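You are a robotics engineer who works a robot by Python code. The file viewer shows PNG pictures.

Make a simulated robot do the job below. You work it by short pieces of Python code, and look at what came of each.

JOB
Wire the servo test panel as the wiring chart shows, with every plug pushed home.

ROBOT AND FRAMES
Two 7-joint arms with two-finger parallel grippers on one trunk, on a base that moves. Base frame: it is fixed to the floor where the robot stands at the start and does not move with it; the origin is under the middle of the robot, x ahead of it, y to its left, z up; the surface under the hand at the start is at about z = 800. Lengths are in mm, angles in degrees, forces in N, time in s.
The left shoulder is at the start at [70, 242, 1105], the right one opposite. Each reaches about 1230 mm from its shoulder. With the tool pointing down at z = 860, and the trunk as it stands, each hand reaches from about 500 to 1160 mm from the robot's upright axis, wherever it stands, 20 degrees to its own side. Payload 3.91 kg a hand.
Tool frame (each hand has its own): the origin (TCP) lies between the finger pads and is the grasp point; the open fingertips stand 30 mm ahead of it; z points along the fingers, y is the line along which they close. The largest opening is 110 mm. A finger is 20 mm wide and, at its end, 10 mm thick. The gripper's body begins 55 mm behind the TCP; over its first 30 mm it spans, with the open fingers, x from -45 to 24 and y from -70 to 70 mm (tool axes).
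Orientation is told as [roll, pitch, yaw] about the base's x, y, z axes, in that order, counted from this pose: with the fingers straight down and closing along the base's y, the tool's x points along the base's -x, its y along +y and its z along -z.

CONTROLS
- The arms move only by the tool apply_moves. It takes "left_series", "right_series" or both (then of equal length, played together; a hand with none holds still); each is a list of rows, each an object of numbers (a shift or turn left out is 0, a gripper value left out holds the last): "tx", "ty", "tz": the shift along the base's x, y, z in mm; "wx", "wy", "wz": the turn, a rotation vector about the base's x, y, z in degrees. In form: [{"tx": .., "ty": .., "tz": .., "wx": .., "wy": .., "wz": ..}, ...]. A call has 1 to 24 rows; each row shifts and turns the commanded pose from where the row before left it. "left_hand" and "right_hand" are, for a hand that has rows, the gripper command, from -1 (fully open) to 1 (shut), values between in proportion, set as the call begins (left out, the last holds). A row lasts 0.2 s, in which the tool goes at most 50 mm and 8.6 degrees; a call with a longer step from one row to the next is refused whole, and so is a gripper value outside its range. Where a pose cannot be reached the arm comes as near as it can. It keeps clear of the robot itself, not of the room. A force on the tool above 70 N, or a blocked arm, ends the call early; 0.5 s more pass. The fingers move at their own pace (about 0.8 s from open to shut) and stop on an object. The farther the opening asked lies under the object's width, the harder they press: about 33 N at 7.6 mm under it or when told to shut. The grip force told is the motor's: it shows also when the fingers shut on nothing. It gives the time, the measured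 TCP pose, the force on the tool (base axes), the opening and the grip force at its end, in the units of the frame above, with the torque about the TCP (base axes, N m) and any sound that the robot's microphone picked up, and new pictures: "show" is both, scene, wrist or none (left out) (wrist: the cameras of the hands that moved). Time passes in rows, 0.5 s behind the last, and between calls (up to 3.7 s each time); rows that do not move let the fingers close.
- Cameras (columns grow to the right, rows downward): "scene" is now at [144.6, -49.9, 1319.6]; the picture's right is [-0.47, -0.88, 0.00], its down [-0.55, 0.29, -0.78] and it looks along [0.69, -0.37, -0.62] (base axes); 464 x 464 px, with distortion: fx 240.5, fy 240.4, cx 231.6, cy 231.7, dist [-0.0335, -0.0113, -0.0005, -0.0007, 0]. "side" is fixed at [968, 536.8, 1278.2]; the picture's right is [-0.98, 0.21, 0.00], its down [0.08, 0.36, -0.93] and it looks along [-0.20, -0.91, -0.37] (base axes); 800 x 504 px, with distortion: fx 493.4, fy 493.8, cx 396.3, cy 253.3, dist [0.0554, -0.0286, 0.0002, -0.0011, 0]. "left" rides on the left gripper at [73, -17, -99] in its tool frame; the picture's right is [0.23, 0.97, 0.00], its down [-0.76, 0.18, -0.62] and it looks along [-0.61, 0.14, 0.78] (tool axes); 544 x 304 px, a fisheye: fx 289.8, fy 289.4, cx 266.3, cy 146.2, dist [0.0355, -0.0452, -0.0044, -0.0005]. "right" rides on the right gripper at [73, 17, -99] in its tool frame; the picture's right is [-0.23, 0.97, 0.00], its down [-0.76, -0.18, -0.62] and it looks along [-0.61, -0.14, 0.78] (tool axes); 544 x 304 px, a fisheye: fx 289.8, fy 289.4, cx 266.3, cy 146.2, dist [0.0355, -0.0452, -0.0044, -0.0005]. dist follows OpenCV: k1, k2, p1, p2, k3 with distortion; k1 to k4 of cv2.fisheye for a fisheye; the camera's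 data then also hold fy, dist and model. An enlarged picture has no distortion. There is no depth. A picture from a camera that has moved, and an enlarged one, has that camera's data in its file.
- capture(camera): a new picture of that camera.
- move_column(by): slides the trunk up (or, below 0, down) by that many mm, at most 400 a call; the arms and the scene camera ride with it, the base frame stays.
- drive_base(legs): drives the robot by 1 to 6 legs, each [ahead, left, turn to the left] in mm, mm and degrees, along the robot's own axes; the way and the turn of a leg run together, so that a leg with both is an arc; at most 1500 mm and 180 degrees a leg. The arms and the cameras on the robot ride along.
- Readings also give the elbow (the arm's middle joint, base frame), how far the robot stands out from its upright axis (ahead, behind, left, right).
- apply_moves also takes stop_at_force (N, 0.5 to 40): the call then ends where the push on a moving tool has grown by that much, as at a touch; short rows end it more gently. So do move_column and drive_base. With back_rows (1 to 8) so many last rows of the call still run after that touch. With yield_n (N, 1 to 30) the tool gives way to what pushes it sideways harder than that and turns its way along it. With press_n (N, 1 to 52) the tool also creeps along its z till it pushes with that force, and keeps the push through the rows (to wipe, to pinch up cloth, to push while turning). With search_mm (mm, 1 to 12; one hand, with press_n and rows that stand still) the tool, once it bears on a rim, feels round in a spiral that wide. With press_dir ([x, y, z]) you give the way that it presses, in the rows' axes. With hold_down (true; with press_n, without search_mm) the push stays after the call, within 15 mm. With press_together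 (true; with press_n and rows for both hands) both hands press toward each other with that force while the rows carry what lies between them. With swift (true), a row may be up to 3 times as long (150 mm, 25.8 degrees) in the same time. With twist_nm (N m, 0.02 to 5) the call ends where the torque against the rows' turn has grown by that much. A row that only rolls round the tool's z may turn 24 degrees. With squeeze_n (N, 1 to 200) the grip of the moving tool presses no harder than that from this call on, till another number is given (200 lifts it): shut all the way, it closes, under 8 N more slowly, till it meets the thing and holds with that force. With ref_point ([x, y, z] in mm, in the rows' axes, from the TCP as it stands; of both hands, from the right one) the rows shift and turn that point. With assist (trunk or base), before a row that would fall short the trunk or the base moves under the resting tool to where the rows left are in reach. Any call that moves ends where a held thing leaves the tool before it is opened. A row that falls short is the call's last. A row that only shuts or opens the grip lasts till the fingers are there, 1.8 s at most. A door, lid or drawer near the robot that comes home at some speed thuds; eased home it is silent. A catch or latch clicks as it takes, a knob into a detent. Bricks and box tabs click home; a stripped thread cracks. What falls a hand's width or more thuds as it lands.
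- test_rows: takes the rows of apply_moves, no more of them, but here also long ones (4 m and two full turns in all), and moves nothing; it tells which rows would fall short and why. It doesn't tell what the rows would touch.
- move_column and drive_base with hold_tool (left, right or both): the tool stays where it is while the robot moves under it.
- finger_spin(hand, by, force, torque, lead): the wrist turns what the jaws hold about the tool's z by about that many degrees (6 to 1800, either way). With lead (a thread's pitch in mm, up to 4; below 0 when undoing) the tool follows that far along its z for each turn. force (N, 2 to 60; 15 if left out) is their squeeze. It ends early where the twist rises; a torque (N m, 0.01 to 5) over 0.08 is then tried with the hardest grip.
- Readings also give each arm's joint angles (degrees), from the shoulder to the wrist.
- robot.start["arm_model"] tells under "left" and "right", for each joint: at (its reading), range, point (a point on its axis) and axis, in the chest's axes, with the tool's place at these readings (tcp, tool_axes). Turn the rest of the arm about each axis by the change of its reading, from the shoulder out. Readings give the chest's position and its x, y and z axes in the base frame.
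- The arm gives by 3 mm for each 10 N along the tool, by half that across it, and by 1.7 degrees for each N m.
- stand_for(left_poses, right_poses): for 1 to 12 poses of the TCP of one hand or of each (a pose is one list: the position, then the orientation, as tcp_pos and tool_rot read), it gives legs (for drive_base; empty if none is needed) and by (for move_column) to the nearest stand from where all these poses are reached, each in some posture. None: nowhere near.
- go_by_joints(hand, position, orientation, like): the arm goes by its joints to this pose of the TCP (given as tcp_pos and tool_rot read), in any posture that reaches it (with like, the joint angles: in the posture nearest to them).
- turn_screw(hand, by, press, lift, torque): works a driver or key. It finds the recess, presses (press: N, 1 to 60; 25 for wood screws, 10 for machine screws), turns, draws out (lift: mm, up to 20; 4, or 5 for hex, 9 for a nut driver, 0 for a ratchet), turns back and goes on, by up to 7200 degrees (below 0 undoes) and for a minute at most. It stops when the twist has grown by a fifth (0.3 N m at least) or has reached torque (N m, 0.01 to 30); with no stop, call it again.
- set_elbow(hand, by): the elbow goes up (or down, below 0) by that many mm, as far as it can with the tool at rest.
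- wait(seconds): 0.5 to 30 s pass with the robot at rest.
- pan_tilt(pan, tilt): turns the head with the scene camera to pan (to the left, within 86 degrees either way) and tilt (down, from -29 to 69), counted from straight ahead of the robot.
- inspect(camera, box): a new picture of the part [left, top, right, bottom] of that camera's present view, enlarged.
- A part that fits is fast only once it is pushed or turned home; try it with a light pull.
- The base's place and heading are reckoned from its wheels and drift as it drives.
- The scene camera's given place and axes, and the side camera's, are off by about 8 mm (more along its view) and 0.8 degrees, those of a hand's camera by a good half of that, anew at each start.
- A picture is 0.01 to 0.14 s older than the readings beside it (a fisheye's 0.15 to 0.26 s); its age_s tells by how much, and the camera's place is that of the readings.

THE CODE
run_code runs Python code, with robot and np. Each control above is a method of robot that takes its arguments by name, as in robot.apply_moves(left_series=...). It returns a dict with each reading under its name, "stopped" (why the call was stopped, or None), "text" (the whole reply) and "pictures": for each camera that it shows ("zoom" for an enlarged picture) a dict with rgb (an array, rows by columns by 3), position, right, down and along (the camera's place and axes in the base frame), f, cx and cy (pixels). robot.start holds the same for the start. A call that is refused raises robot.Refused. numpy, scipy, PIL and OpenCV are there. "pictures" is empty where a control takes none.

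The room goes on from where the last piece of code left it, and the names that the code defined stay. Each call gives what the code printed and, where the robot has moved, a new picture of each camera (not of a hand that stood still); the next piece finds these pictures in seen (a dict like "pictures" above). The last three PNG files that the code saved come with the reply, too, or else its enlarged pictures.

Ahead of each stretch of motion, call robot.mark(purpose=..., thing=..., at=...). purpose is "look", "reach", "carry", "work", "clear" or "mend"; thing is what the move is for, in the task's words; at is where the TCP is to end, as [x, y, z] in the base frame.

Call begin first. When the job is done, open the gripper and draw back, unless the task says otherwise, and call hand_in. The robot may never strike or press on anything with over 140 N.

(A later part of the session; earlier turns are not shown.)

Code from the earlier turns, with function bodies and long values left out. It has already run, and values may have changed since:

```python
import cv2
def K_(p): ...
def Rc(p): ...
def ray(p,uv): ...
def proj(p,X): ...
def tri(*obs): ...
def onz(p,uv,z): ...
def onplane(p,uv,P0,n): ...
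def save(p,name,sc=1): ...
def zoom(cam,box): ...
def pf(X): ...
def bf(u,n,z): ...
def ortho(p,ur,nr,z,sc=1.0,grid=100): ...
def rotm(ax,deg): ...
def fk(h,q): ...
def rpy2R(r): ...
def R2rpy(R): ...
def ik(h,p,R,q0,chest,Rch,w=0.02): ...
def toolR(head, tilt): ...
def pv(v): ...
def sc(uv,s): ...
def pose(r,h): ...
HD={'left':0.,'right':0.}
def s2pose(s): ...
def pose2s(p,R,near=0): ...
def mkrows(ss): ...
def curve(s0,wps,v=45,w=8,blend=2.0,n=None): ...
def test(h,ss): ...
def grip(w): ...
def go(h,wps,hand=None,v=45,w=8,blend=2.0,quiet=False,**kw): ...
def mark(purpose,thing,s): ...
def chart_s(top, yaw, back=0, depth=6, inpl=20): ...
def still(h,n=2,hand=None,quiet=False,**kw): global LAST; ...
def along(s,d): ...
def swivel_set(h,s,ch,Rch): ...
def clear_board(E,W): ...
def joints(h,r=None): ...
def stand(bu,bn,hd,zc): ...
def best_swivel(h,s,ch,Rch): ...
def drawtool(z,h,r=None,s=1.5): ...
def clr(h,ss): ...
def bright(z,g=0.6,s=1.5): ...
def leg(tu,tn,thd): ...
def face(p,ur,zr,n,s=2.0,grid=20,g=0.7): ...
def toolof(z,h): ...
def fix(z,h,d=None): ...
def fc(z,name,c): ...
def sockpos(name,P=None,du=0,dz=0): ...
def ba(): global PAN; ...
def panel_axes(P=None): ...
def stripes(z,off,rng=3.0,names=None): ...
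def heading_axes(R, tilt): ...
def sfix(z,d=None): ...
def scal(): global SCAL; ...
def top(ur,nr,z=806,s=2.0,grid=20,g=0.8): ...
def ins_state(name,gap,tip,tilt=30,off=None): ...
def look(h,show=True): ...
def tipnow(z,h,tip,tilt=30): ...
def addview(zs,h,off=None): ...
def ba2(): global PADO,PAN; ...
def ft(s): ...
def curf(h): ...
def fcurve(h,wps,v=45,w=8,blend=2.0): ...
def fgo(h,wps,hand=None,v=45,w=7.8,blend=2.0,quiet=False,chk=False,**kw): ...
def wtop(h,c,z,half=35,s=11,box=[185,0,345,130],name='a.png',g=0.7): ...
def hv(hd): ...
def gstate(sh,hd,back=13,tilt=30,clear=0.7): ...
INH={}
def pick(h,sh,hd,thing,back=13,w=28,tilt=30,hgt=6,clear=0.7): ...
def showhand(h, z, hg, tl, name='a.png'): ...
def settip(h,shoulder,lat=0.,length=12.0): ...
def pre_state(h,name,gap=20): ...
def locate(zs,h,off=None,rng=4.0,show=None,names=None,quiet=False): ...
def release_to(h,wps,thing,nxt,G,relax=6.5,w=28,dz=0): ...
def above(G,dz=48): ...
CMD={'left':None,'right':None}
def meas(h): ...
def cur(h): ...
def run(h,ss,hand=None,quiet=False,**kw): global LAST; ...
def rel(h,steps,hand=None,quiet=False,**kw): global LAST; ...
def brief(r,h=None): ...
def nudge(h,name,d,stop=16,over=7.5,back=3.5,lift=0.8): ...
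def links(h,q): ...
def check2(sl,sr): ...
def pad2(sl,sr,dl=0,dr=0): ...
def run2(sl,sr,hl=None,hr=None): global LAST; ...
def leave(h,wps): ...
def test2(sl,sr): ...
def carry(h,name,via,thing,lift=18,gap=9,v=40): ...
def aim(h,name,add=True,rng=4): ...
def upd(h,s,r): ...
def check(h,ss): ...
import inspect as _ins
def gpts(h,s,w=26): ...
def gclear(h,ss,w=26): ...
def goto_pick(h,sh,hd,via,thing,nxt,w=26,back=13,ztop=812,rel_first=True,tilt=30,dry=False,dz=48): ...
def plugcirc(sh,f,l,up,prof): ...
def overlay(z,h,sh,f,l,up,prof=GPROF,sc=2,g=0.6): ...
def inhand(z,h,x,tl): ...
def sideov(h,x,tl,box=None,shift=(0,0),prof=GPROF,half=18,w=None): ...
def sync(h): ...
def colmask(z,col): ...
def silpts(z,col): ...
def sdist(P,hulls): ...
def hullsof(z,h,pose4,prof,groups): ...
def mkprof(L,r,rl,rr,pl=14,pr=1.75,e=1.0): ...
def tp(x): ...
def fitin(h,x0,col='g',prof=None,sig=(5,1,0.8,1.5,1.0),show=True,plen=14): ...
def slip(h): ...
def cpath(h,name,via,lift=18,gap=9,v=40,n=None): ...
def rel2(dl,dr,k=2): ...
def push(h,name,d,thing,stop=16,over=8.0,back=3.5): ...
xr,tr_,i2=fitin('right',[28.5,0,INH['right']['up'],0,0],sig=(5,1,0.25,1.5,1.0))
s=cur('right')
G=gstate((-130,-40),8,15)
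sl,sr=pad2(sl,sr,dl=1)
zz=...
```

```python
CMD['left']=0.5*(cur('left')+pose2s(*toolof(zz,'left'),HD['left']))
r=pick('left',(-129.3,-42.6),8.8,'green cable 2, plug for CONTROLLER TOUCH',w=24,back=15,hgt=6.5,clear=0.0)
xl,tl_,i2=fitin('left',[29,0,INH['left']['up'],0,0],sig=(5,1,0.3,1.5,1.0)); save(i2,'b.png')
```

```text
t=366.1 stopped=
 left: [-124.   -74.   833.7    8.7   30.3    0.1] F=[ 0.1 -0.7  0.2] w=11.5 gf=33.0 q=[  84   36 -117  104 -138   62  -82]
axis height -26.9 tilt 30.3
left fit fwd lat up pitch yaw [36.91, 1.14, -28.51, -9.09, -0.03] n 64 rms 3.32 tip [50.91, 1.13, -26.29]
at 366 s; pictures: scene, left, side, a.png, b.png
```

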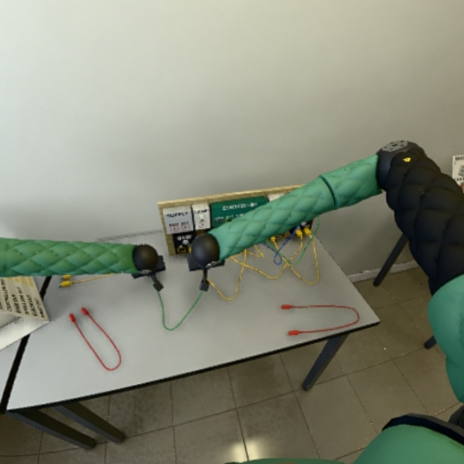

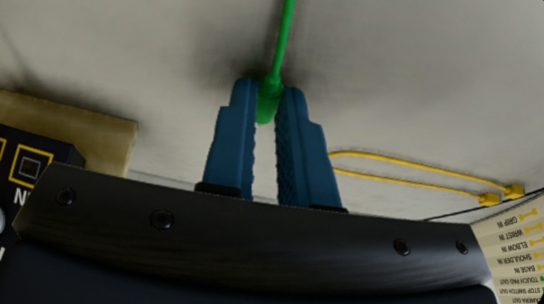

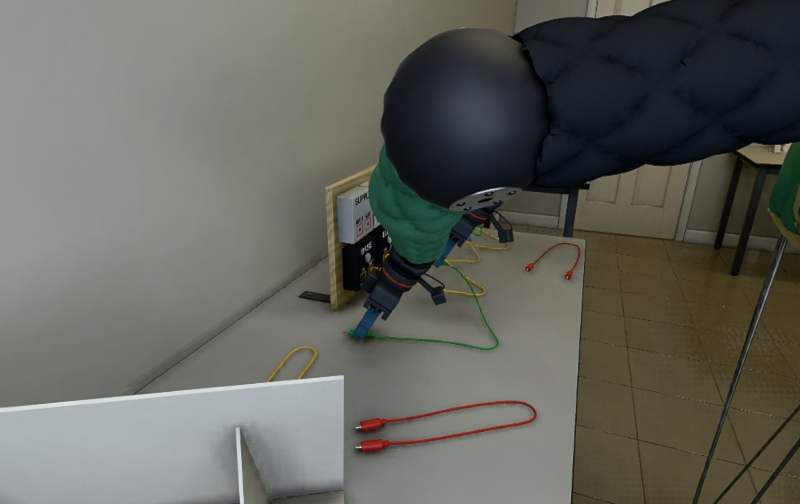

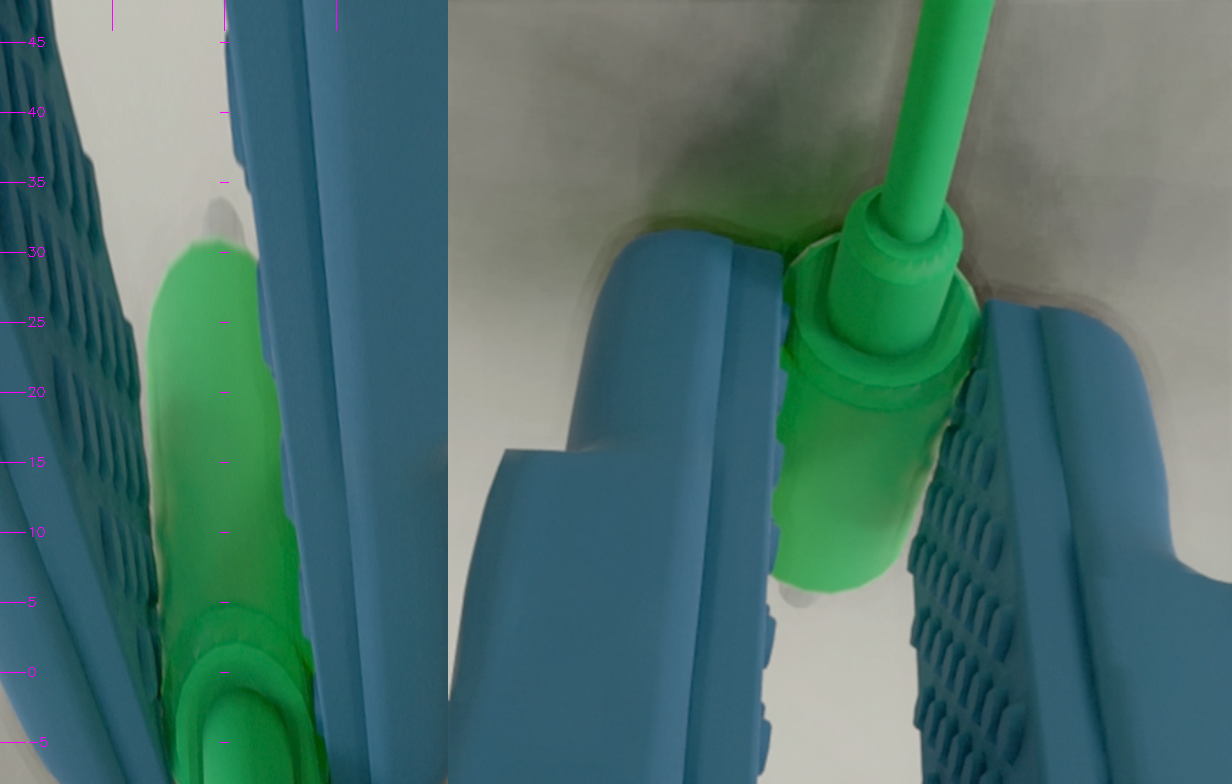

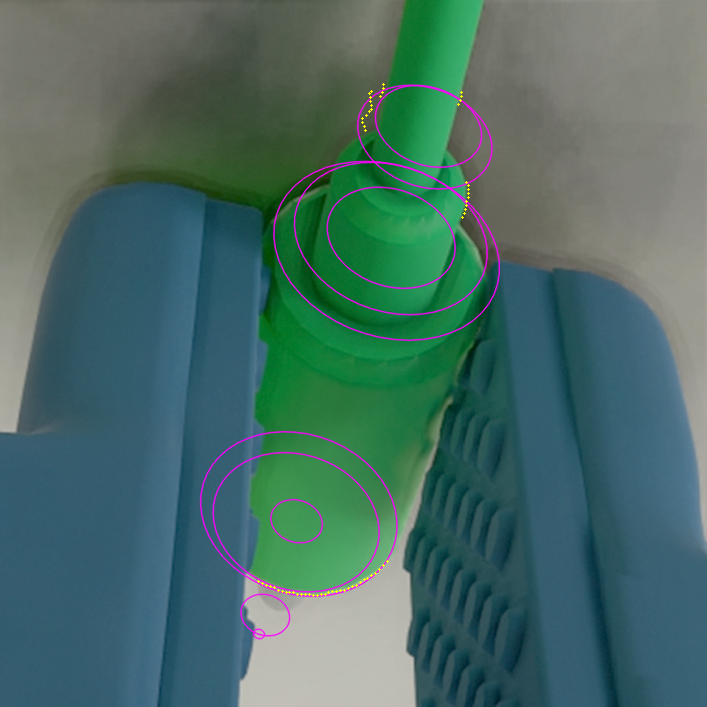

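```python
settip('left',31.6,0.5,14.0)
sr=cpath('right','TOUCHPAD',[[135,-175,965,0,30,0,24],[230,-178,1012,0,30,0,32],[360,-150,1008,0,30,0,34]],lift=0,gap=8)
s=cur('left'); sl=curve(s,[np.r_[s+np.array([0,0,18,0,0,0]),12],[-95,-120,910,5,30,0,32],[0,-165,995,0,30,0,32],[150,-150,1010,0,30,0,30]],v=32)
sl,sr=pad2(sl,sr); print(len(sl),np.linalg.norm(sl[:,:3]-sr[:,:3],axis=1).round()); check2(sl,sr); gclear('left',sl[3:],12); gclear('right',pre_state('right','TOUCHPAD',-14),12)
if test2(sl,sr):
    mark('carry','green cable 2, plug into TOUCH PAD OUT',pre_state('right','TOUCHPAD',-14)); r=run2(sl,sr)
    xl,tl_,i2=fitin('left',[31.5,0.3,-26.9,0,1],sig=(5,1,0.3,1.5,1.5)); save(np.hstack([cv2.resize(slip('left'),i2.shape[:2]),i2]),'b.png')
    dr=aim('right','TOUCHPAD')
```

```text
20 [232. 236. 247. 256. 258. 261. 265. 268. 272. 278. 284. 288. 287. 277. 262. 251. 248. 251. 253. 254.]
 arms apart min 188 chart min 196 ik worst 0.0 [  92.   14. -107.  106. -124.   77.  -79.] [ 103.   59. -124.  108. -120.   48. -116.]
 gripper clearance {'table': 29.1}
 gripper clearance {'board': 37.0, 'low': 36.2, 'up': 6.0, 'pad': 11.1}
 test: every row is in reach
t=370.7 stopped=
 left: [ 151.  -150.7 1010.7    0.1   30.2   -0.3] F=[-0.2 -0.1  0.1] w=11.5 gf=32.9 q=[  93   15 -107  108 -124   77  -78]
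 right: [386.4 -58.9 992.8   0.4  30.1   0.2] F=[-0.3 -0.7 -0.7] w=11.2 gf=32.7 q=[ 103   59 -122  110 -121   50 -116]
  read - aim [ 1.  -0.7  0.7  0.1  0.2 -0.3] [ 0.7 -1.1 -1.2  0.2 -0.1  0.2]
left fit fwd lat up pitch yaw [32.46, 1.08, -26.96, -0.13, 2.61] n 98 rms 1.88 tip [46.46, 1.72, -26.93]
locate off [-0.19, -3.07, -0.73] turn [0.22, 0.12, -0.01] n 278 good 278 rms 0.06 ['BUS', 'CAMERA', 'ELBOWIN', 'ELBOWOUT', 'GRIPIN', 'GRIPOUT', 'POWER', 'SHOULDERIN', 'SHOULDEROUT', 'STOP', 'STOPSW', 'TOUCH', 'TOUCHPAD', 'USB', 'WRISTIN', 'WRISTOUT']
socket - tip [-1.7  6.1  1.4] tool [387.6 -58.9 992.    0.6  30.    0.1] tilt at grip 30.2
at 371 s; pictures: scene, right, left, side, b.png, a.png
```

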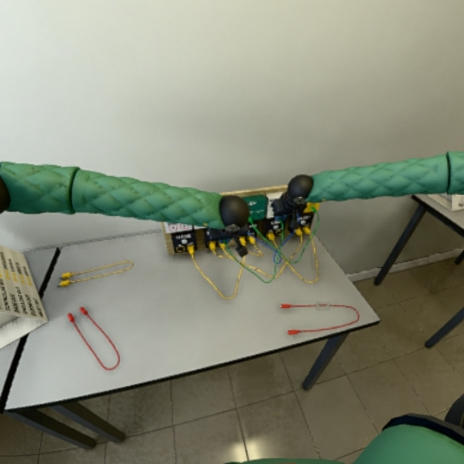

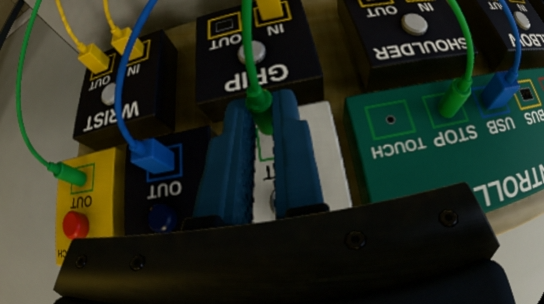

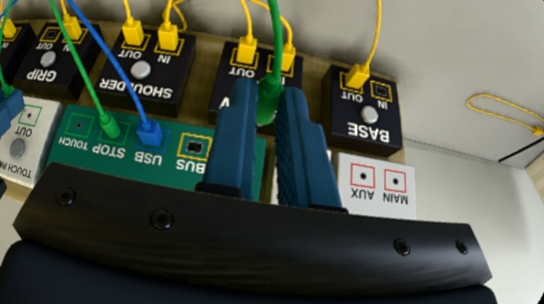

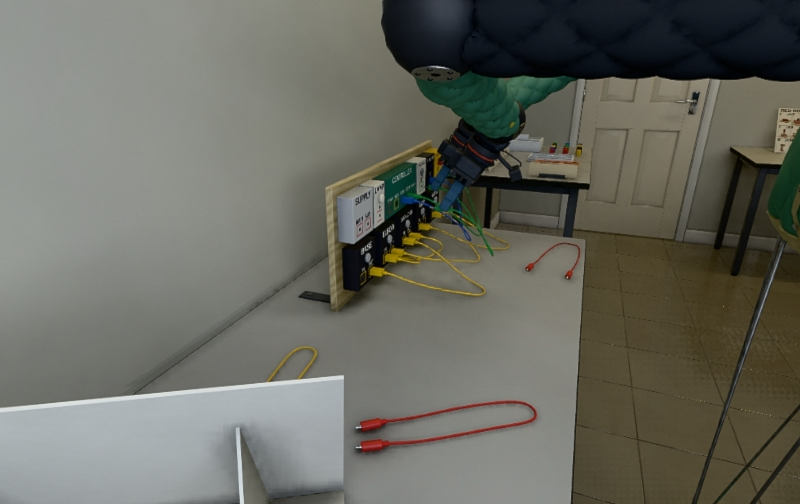

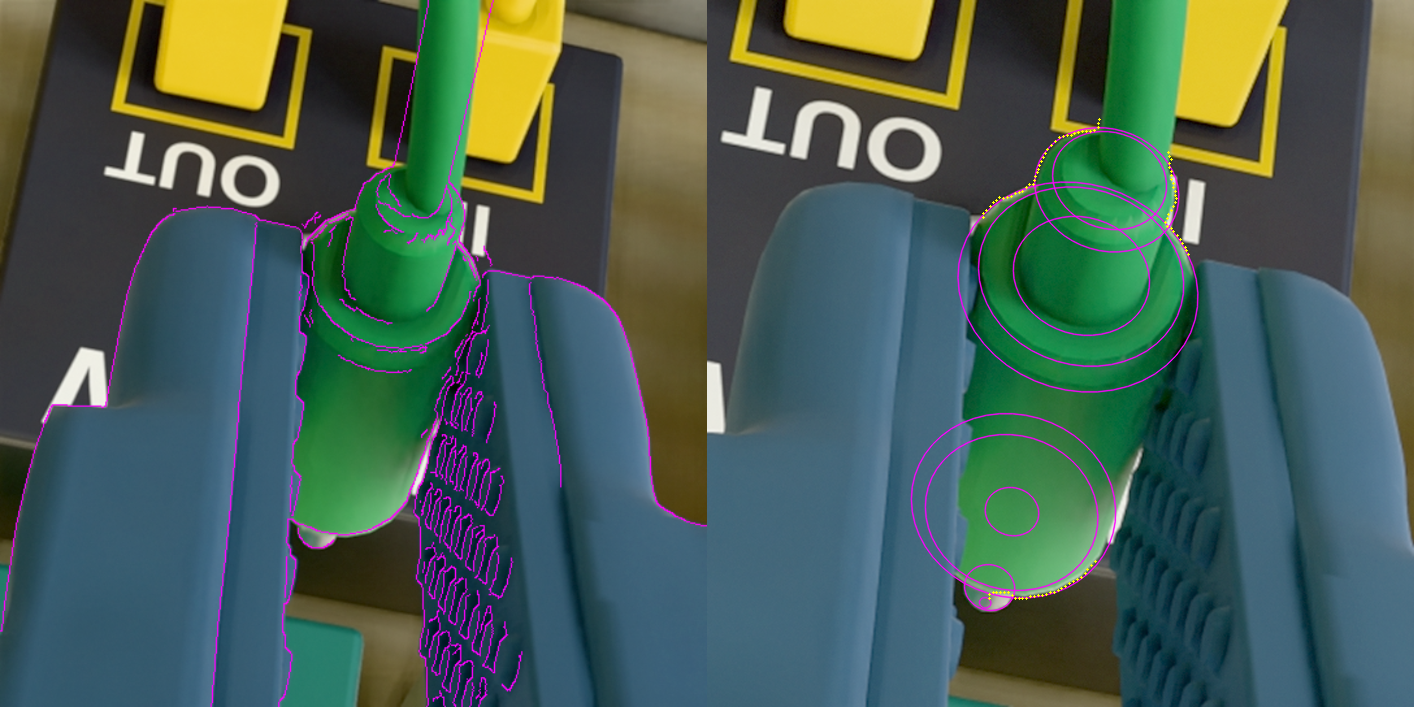

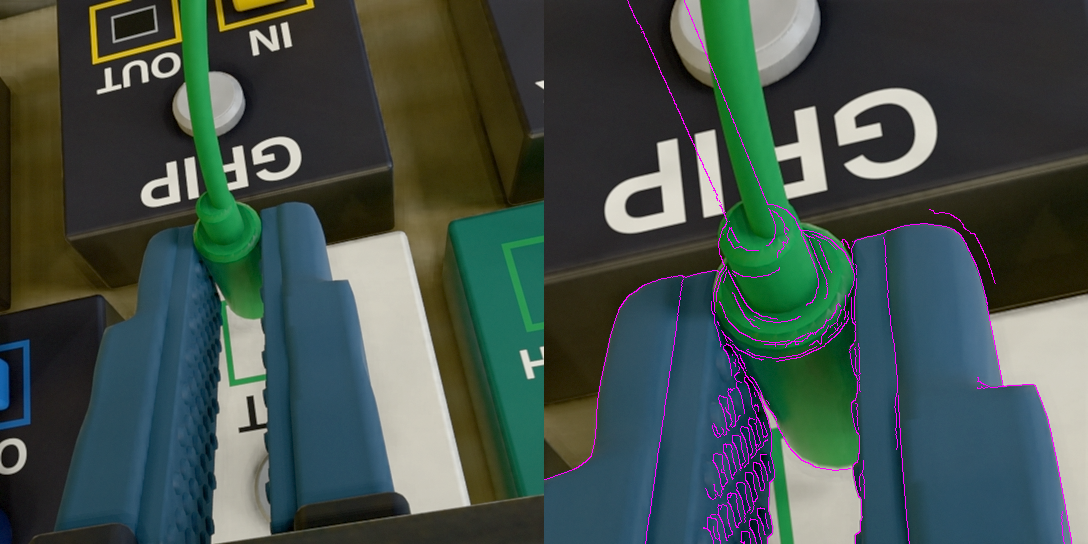

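```python
xr,tr_,i2=fitin('right',[29.5,0.2,-24.6,0,0],sig=(5,1,0.3,2.5,1.5)); save(np.hstack([cv2.resize(slip('right'),i2.shape[:2]),i2]),'b.png')
```

```text
right fit fwd lat up pitch yaw [29.68, 0.25, -24.85, -1.39, 0.08] n 99 rms 1.05 tip [43.68, 0.27, -24.51]
at 371 s; pictures: b.png
```

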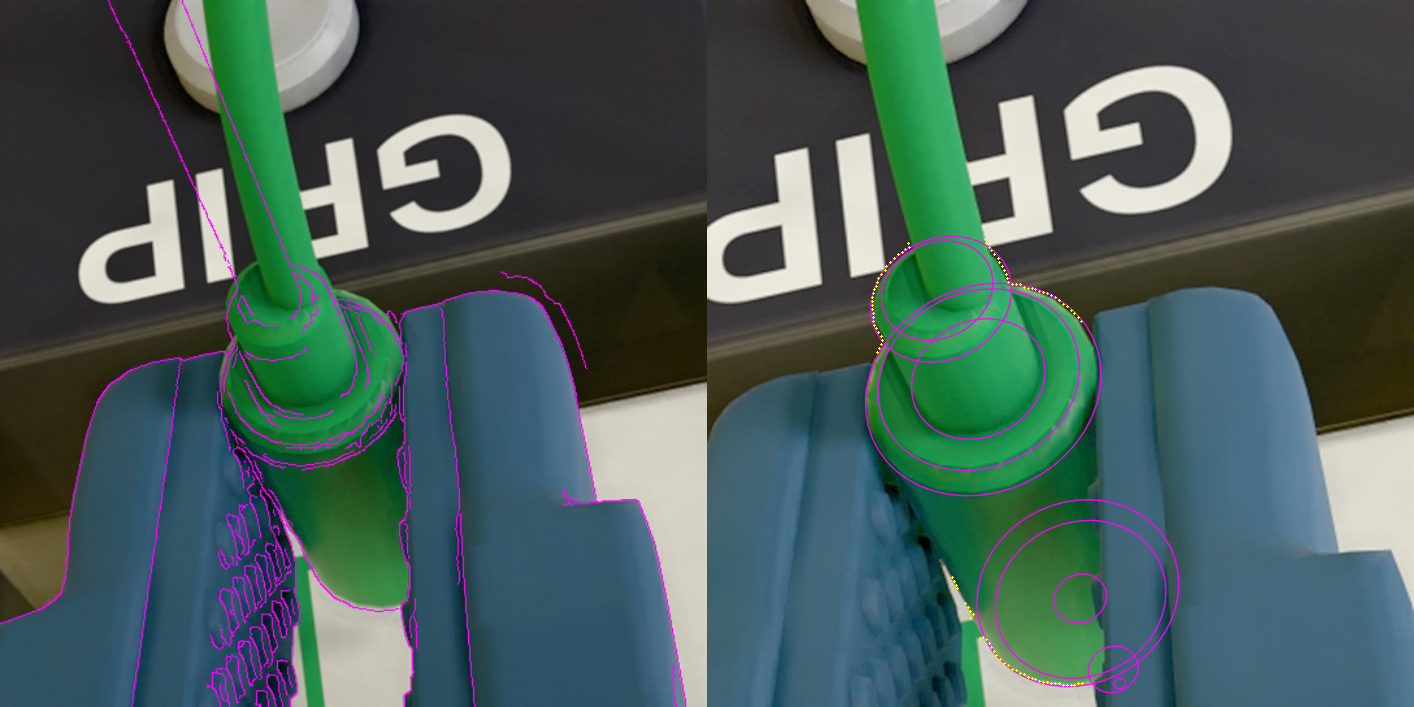

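```python
dr=push('right','TOUCHPAD',dr*np.array([0.8,1,0.85]),'green cable 2, plug into TOUCH PAD OUT')
```

```text
t=374.7 stopped=
 right: [385.6 -37.3 993.7   0.2  30.2   0.1] F=[2.  2.9 1. ] w=11.2 gf=33.3 q=[ 102   58 -121  107 -119   50 -117]
 a touch in row 15; it went on from row 16: 
 heard: snap
locate off [-0.0, -1.19, -0.74] turn [0.23, 0.35, -0.08] n 195 good 194 rms 0.07 ['BUS', 'CAMERA', 'SHOULDERIN', 'SHOULDEROUT', 'STOP', 'STOPSW', 'TOUCH', 'TOUCHPAD', 'USB', 'WRISTIN', 'WRISTOUT']
socket - tip [  0.2 -14.8  -0.3] tool [385.7 -36.1 993.6   0.5  30.2   0.1] tilt at grip 30.2
at 375 s; pictures: scene, right, side, a.png
```

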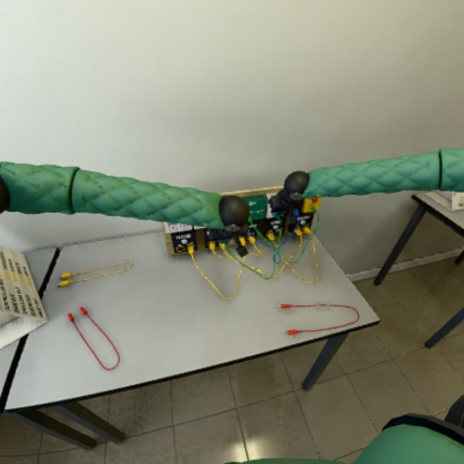

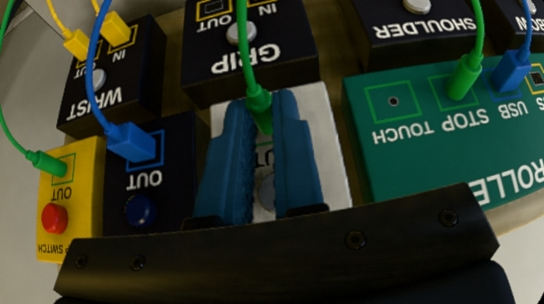

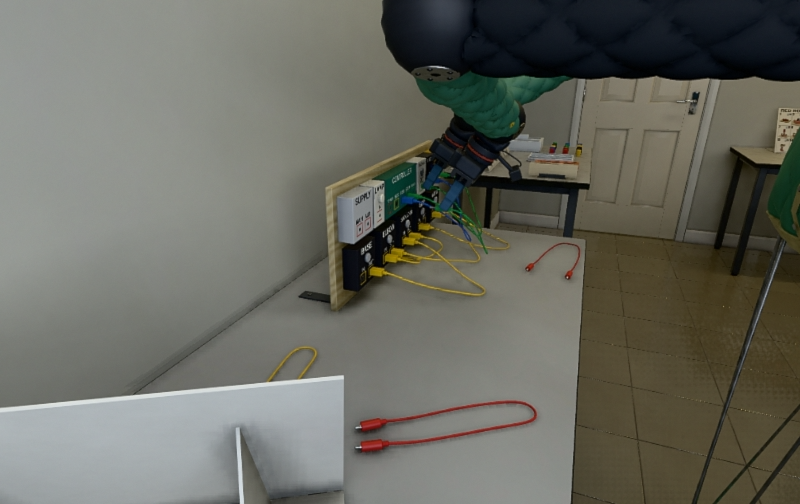

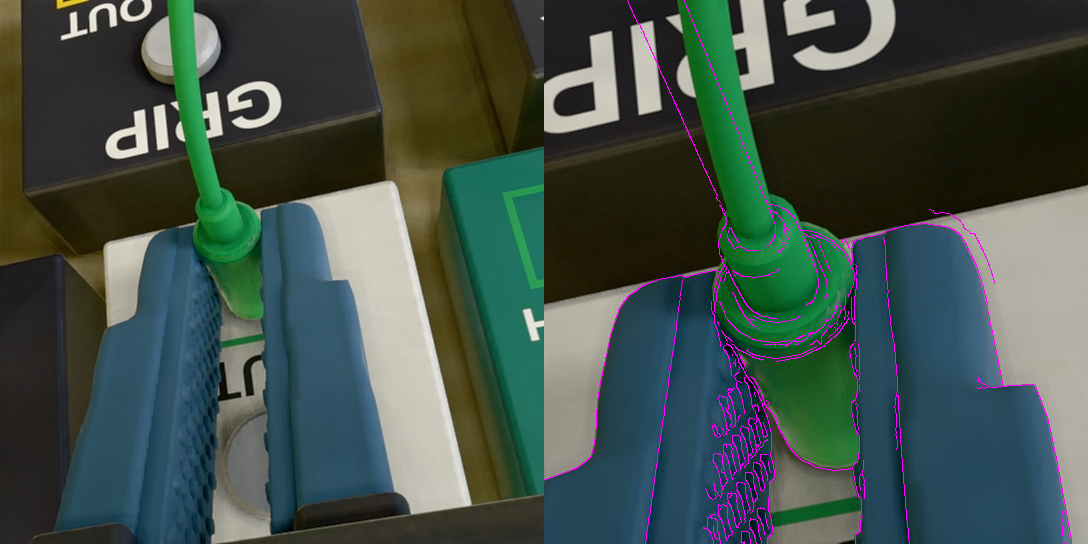

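```python
print(np.array(robot.start['arm_model']['right']['range']).round())
save(top((260,600),(-460,-240),806,3,20),'a.png')
for hd in (55,65,80):
    G=gstate((305,-314),hd,14)
    ss=leave('right',[[520,-200,1020,20,30,0],[360,-300,900,hd,30,0],G]); print(hd); check('right',ss); test('right',ss)
```

```text
[[ -66.  170.]
 [ -23.  147.]
 [-147.  147.]
 [   2.  144.]
 [-164.  164.]
 [-115.  115.]
 [-172.  172.]]
55
 ik worst 10.8 min [  97   57 -146  105 -132   25 -171] max [ 123   87 -121  129 -104   52 -118] | arm-panel 159 other arm 253 chart 939
 test: right hand would fall short: row 13, 14 (row 13: joint 3, 7 at its end (1 is at the shoulder); short by 29.0 mm and 6.0 degrees; another posture of the arm reaches the last pose; with assist the robot looks for a place from which the rows are in reach)
65
 ik worst 81.9 min [ 101   57 -146  105 -124   21 -171] max [ 129   87 -121  129 -102   52 -118] | arm-panel 159 other arm 253 chart 934
 test: right hand would fall short: row 12, 13, 14, 15 (row 12: joint 3, 7 at its end (1 is at the shoulder); short by 35.0 mm and 8.0 degrees; another posture of the arm reaches the last pose; with assist the robot looks for a place from which the rows are in reach)
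80
 ik worst 70.0 min [ 100   57 -146  105 -132   19 -171] max [ 144   87 -121  130 -100   52 -118] | arm-panel 159 other arm 241 chart 909
 test: right hand would fall short: row 11, 12, 13, 14, 15, 16, 17, 18 (row 11: joint 7 at its end (1 is at the shoulder); short by 9.0 mm and 3.0 degrees; another posture of the arm reaches the last pose; with assist the robot looks for a place from which the rows are in reach)
at 375 s; pictures: scene, side, a.png
```

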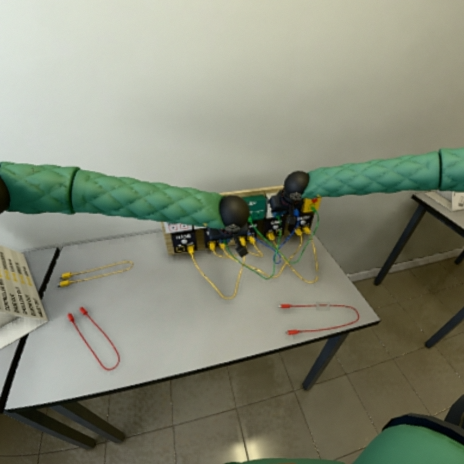

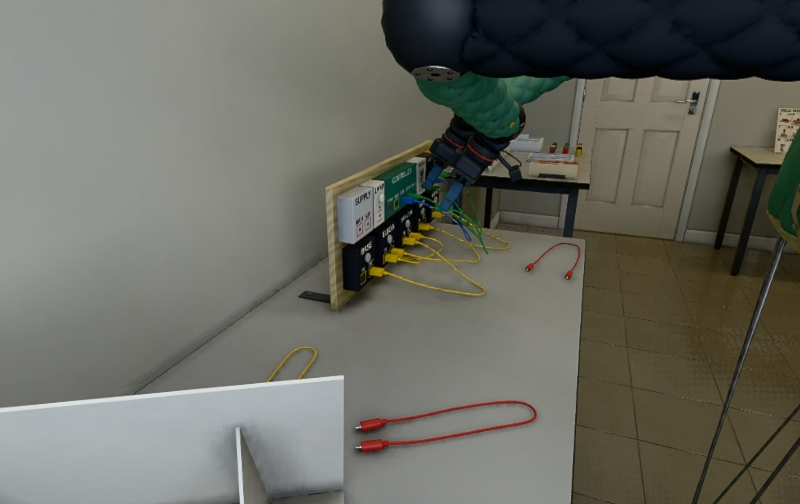

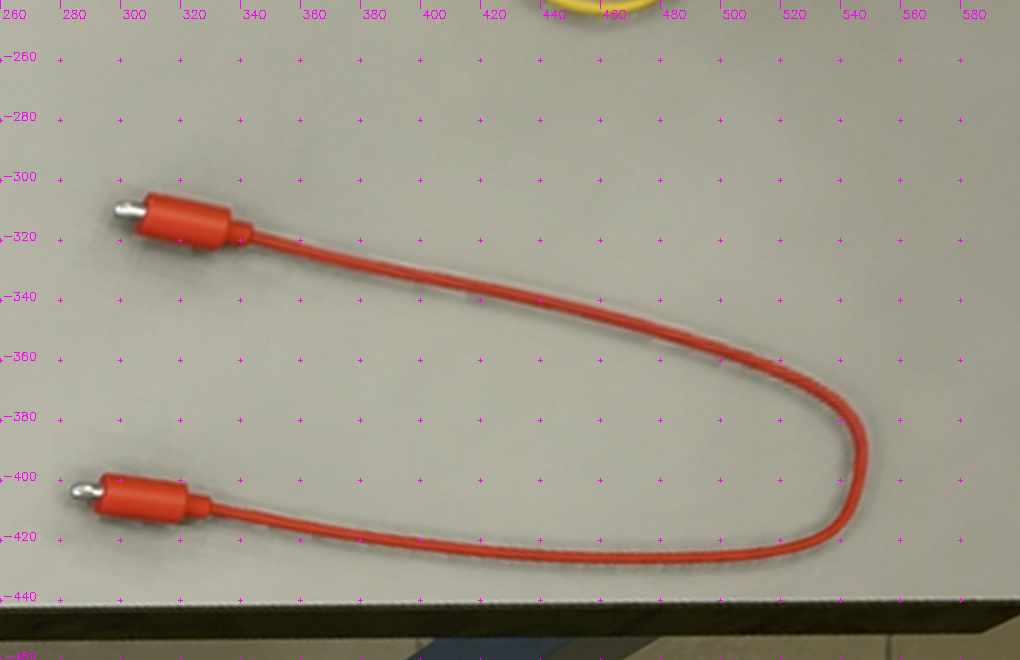

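```python
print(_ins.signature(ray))
c=sfix(robot.capture(camera='scene')['pictures']['scene'])
for px in [(413,196),(463,232),(455,160)]:
    o,dv=ray(c,np.array(px,float)); print(px,pf(o+dv*(800-o[2])/dv[2]).round())
INH['left']['up']=-27.1; settip('left',32.2,1.65,14.0)
def pre_state(h,name,gap=20):
    s=ins_state(name,gap,INH[h]['tip'],INH[h]['tilt']); y=INH[h].get('yaw',0.)
    if y:
        t=INH[h]['tip']; a=np.radians(-y); s[3]-=y
        s[0]+=-t[1]+(t[0]*np.sin(a)+t[1]*np.cos(a)); s[1]+=t[0]-(t[0]*np.cos(a)-t[1]*np.sin(a))
    return s
INH['left']['yaw']=2.3; print(ins_state('TOUCH',8,INH['left']['tip'],30.3),pre_state('left','TOUCH',8))
sr=leave('right',[[520,-160,1045,0,30,0],[720,-240,1050,0,30,0,36]])
sl=cpath('left','TOUCH',[[290,-145,1010,-1.5,30.3,0,26]],lift=0,gap=8)
sl,sr=pad2(sl,sr,dl=5); print(len(sl),np.linalg.norm(sl[:,:3]-sr[:,:3],axis=1).round()); check2(sl,sr); gclear('right',sr[1:],22); test2(sl,sr)
test('left',np.vstack([sl,[pre_state('left','TOUCH',-20)]]))
```

```text
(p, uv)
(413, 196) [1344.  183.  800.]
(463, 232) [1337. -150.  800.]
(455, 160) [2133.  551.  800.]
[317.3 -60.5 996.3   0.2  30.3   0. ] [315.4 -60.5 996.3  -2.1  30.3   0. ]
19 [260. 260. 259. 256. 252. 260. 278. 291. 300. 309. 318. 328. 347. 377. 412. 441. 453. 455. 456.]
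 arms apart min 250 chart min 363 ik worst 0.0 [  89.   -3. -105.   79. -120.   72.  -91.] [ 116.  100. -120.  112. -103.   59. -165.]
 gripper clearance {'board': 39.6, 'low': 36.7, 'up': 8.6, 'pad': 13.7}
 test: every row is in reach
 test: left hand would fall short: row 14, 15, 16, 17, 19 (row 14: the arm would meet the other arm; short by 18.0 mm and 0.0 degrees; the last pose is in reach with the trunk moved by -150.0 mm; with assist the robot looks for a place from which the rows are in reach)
at 375 s; pictures: scene, side
```

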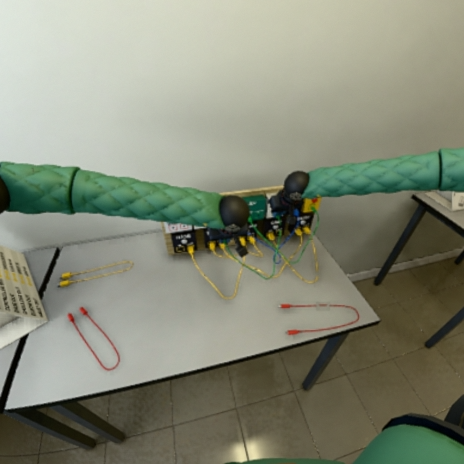

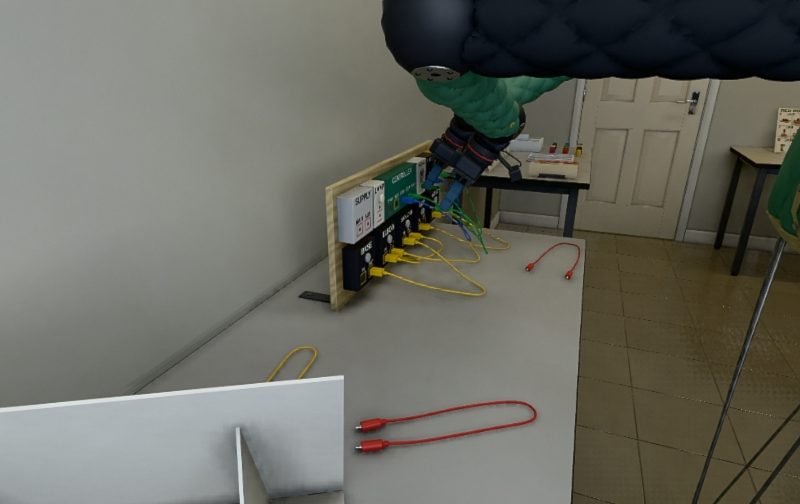

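```python
sr=leave('right',[[520,-160,1045,-10,30,0],[710,-230,1050,-28,30,0,36]])
sl=cpath('left','TOUCH',[[290,-145,1010,-1.5,30.3,0,26]],lift=0,gap=8)
sl,sr=pad2(sl,sr,dl=5); check2(sl,sr); gclear('right',sr[1:],22)
if test2(sl,sr):
    mark('carry','green cable 2, plug into CONTROLLER TOUCH',pre_state('left','TOUCH',-14)); r=run2(sl,sr,hr=grip(22)); dl=aim('left','TOUCH')
```

```text
arms apart min 250 chart min 363 ik worst 0.0 [  89.   -3. -105.   79. -120.   72.  -91.] [ 115.   96. -121.  115. -119.   67. -125.]
 gripper clearance {'board': 39.6, 'low': 36.7, 'up': 8.6, 'pad': 13.6}
 test: every row is in reach
t=378.9 stopped=
 left: [316.7 -60.9 996.8  -1.8  30.2  -0.1] F=[-0.5 -0.2  0.7] w=11.4 gf=32.5 q=[  90   -2 -105   81 -120   73  -89]
 right: [ 701.6 -243.3 1076.   -27.7   29.9   -0.3] F=[ 0.2 -0.1  0.2] w=21.9 gf=0.2 q=[ 108   96 -112  117 -119   68 -125]
  read - aim [ 1.2 -0.4  0.5  0.3 -0.1 -0.1] [-1.3 -0.   0.   0.3 -0.1 -0.3]
locate off [-0.64, -2.34, 0.26] turn [0.17, 0.22, -0.06] n 349 good 345 rms 0.05 ['AUX', 'BASEIN', 'BASEOUT', 'BUS', 'CAMERA', 'ELBOWIN', 'ELBOWOUT', 'GRIPIN', 'GRIPOUT', 'LAMP', 'MAIN', 'POWER', 'SHOULDERIN', 'SHOULDEROUT', 'STOP', 'STOPSW', 'TOUCH', 'TOUCHPAD', 'USB']
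socket - tip [-1.6  6.7  0.6] tool [316.6 -61.6 996.   -1.7  30.3  -0.1] tilt at grip 30.3
at 379 s; pictures: scene, right, left, side, a.png
```

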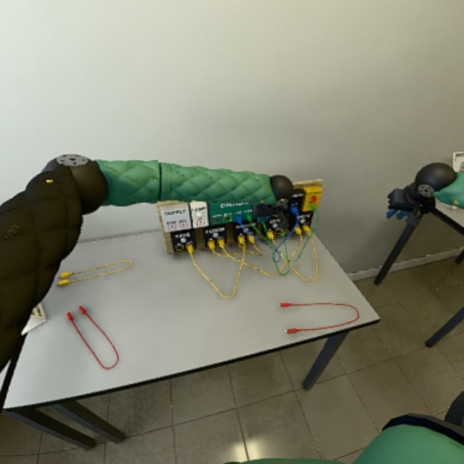

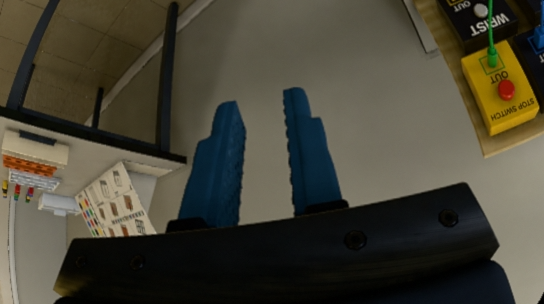

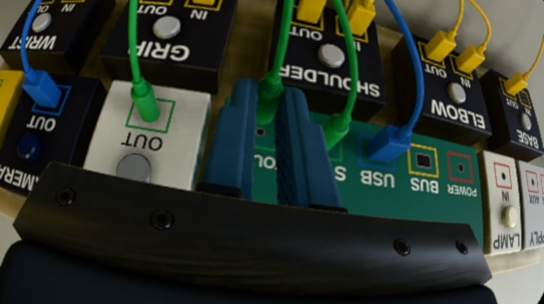

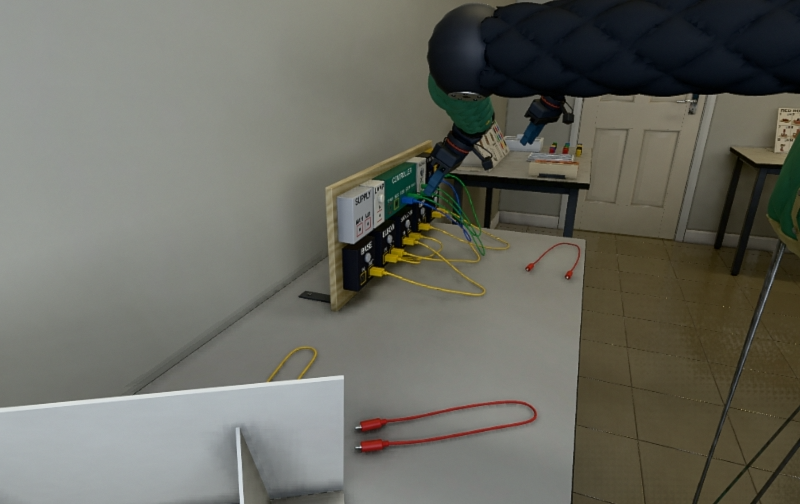

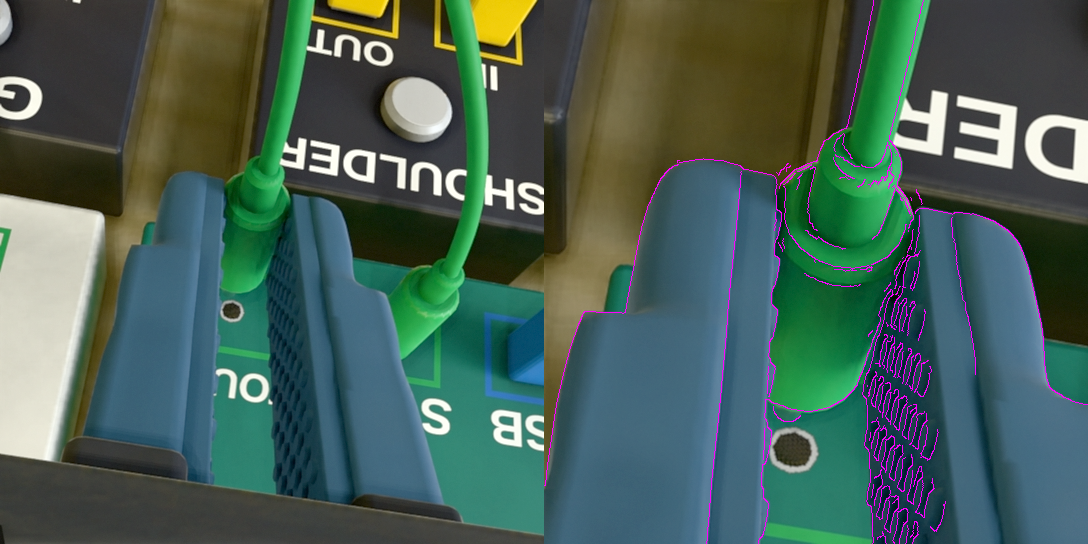

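```python
dl=push('left','TOUCH',dl*np.array([0.85,1,0.6]),'green cable 2, plug into CONTROLLER TOUCH')
```

```text
t=382.9 stopped=
 left: [314.4 -40.7 997.   -1.7  30.9  -0.5] F=[2.6 5.9 0.3] w=11.4 gf=33.1 q=[  90   -2 -105   79 -120   71  -91]
 a touch in row 14; it went on from row 15: 
 heard: snap
locate off [-0.09, -1.79, 0.07] turn [0.18, 0.22, -0.03] n 264 good 262 rms 0.06 ['AUX', 'BASEIN', 'BASEOUT', 'BUS', 'CAMERA', 'ELBOWIN', 'ELBOWOUT', 'LAMP', 'MAIN', 'POWER', 'SHOULDERIN', 'STOP', 'TOUCH', 'TOUCHPAD', 'USB']
socket - tip [  0.7 -14.1  -0. ] tool [314.4 -40.5 996.   -1.7  30.9  -0.6] tilt at grip 30.3
at 383 s; pictures: scene, left, side, a.png
```

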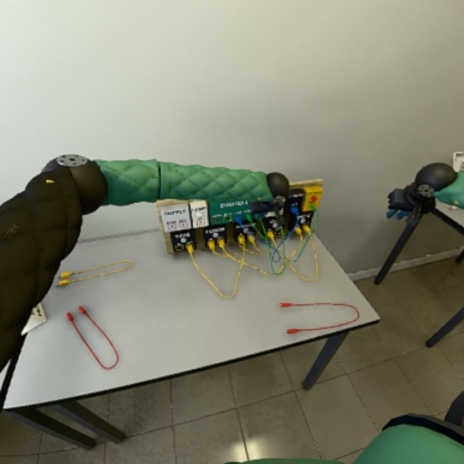

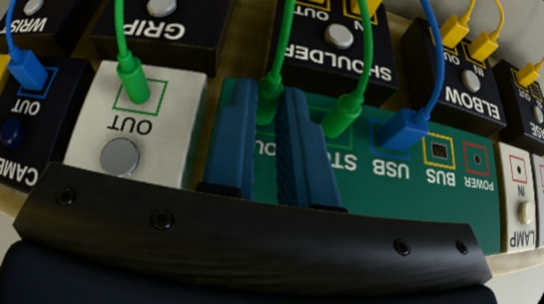

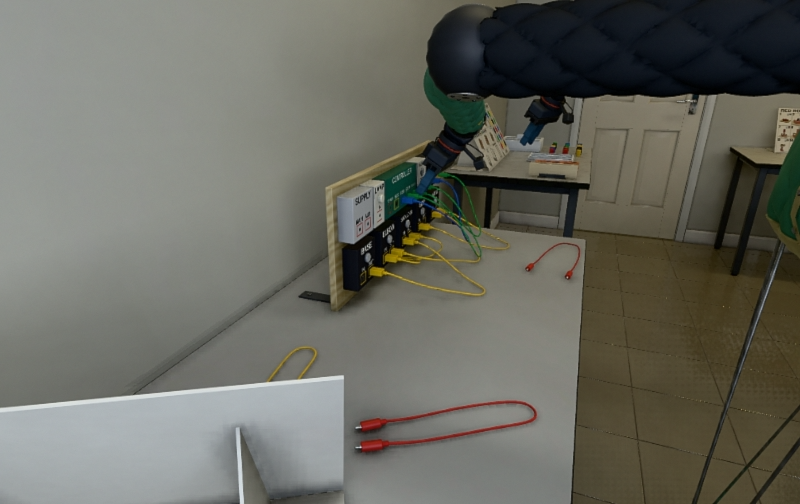

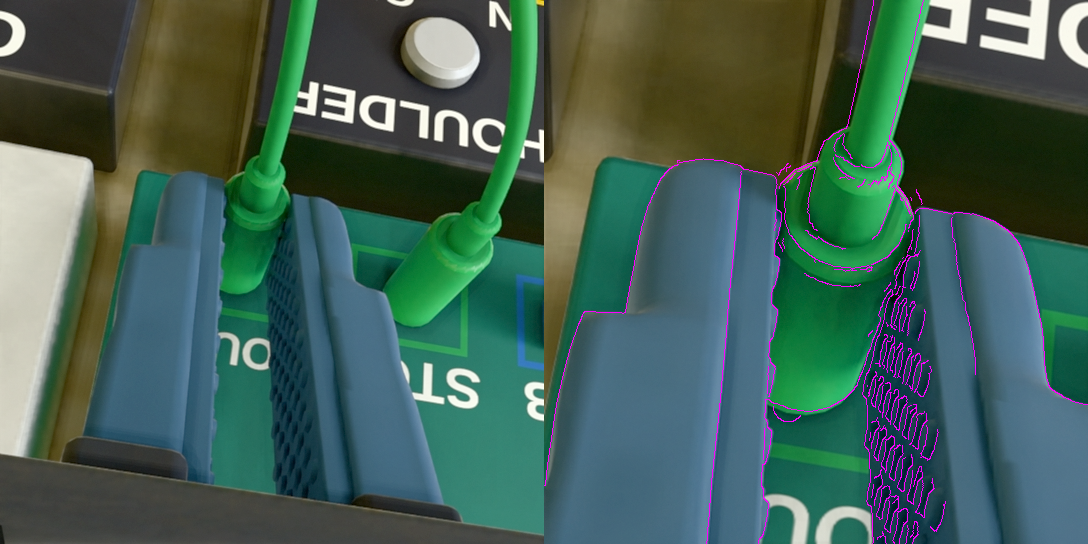

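```python
save(top((-520,-160),(-420,60),806,2.2,20),'a.png'); save(top((-490,-400),(-60,30),812,9,10),'b.png')
```

```text
at 383 s; pictures: a.png, b.png
```

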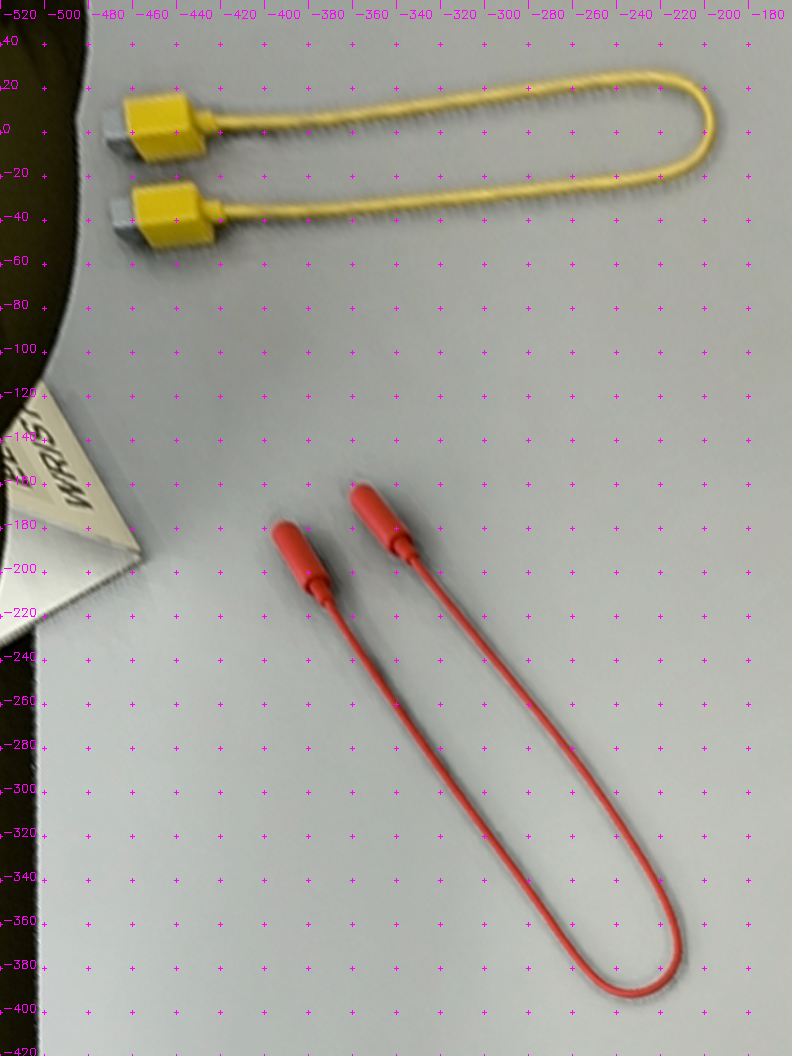

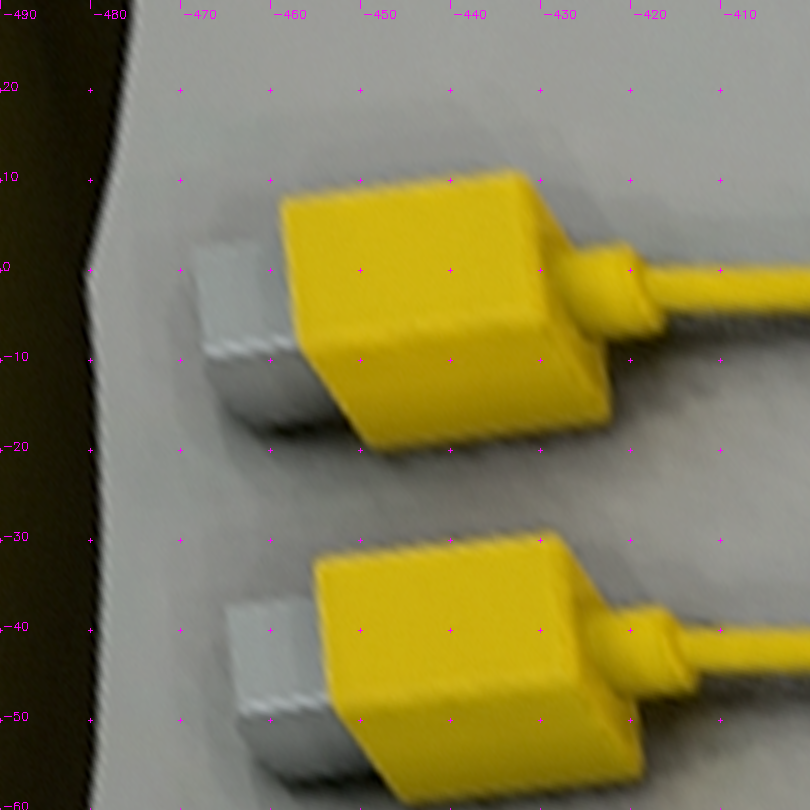

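```python
INH['left'].pop('yaw',None)
zz=goto_pick('left',(-458,-0.3),96,[[170,-140,1020,10,30,0],[-170,-90,975,62,30,0],[-410,-5,885,94,30,0]],'','yellow cable, plug for CONTROLLER BUS',w=26,back=13.5); print(pose2s(*toolof(zz,'left'),96),cur('left'))
```

```text
ik worst 0.0 min [  80   -3 -109   75 -120   71  -92] max [  94   43 -103  109 -112   94  -42] | arm-panel 141 other arm 387 chart 131
 gripper clearance {'up': 36.2, 'table': 0.7}
 test: every row is in reach 27
t=391.8 stopped=
 left: [-430.5    0.9  877.8   95.8   29.5    0.2] F=[ 0.5 -0.2 -0.4] w=26.2 gf=0.0 q=[  84   44 -108   79 -112   88  -43]
  read - aim [-0.9 -1.7 -1.9 -0.2 -0.5  0.2]
[-435.9    1.4  877.4   95.6   29.2    0.3] [-430.1    1.8  878.7   95.9   29.8    0.1]
at 392 s; pictures: scene, left, side, a.png
```

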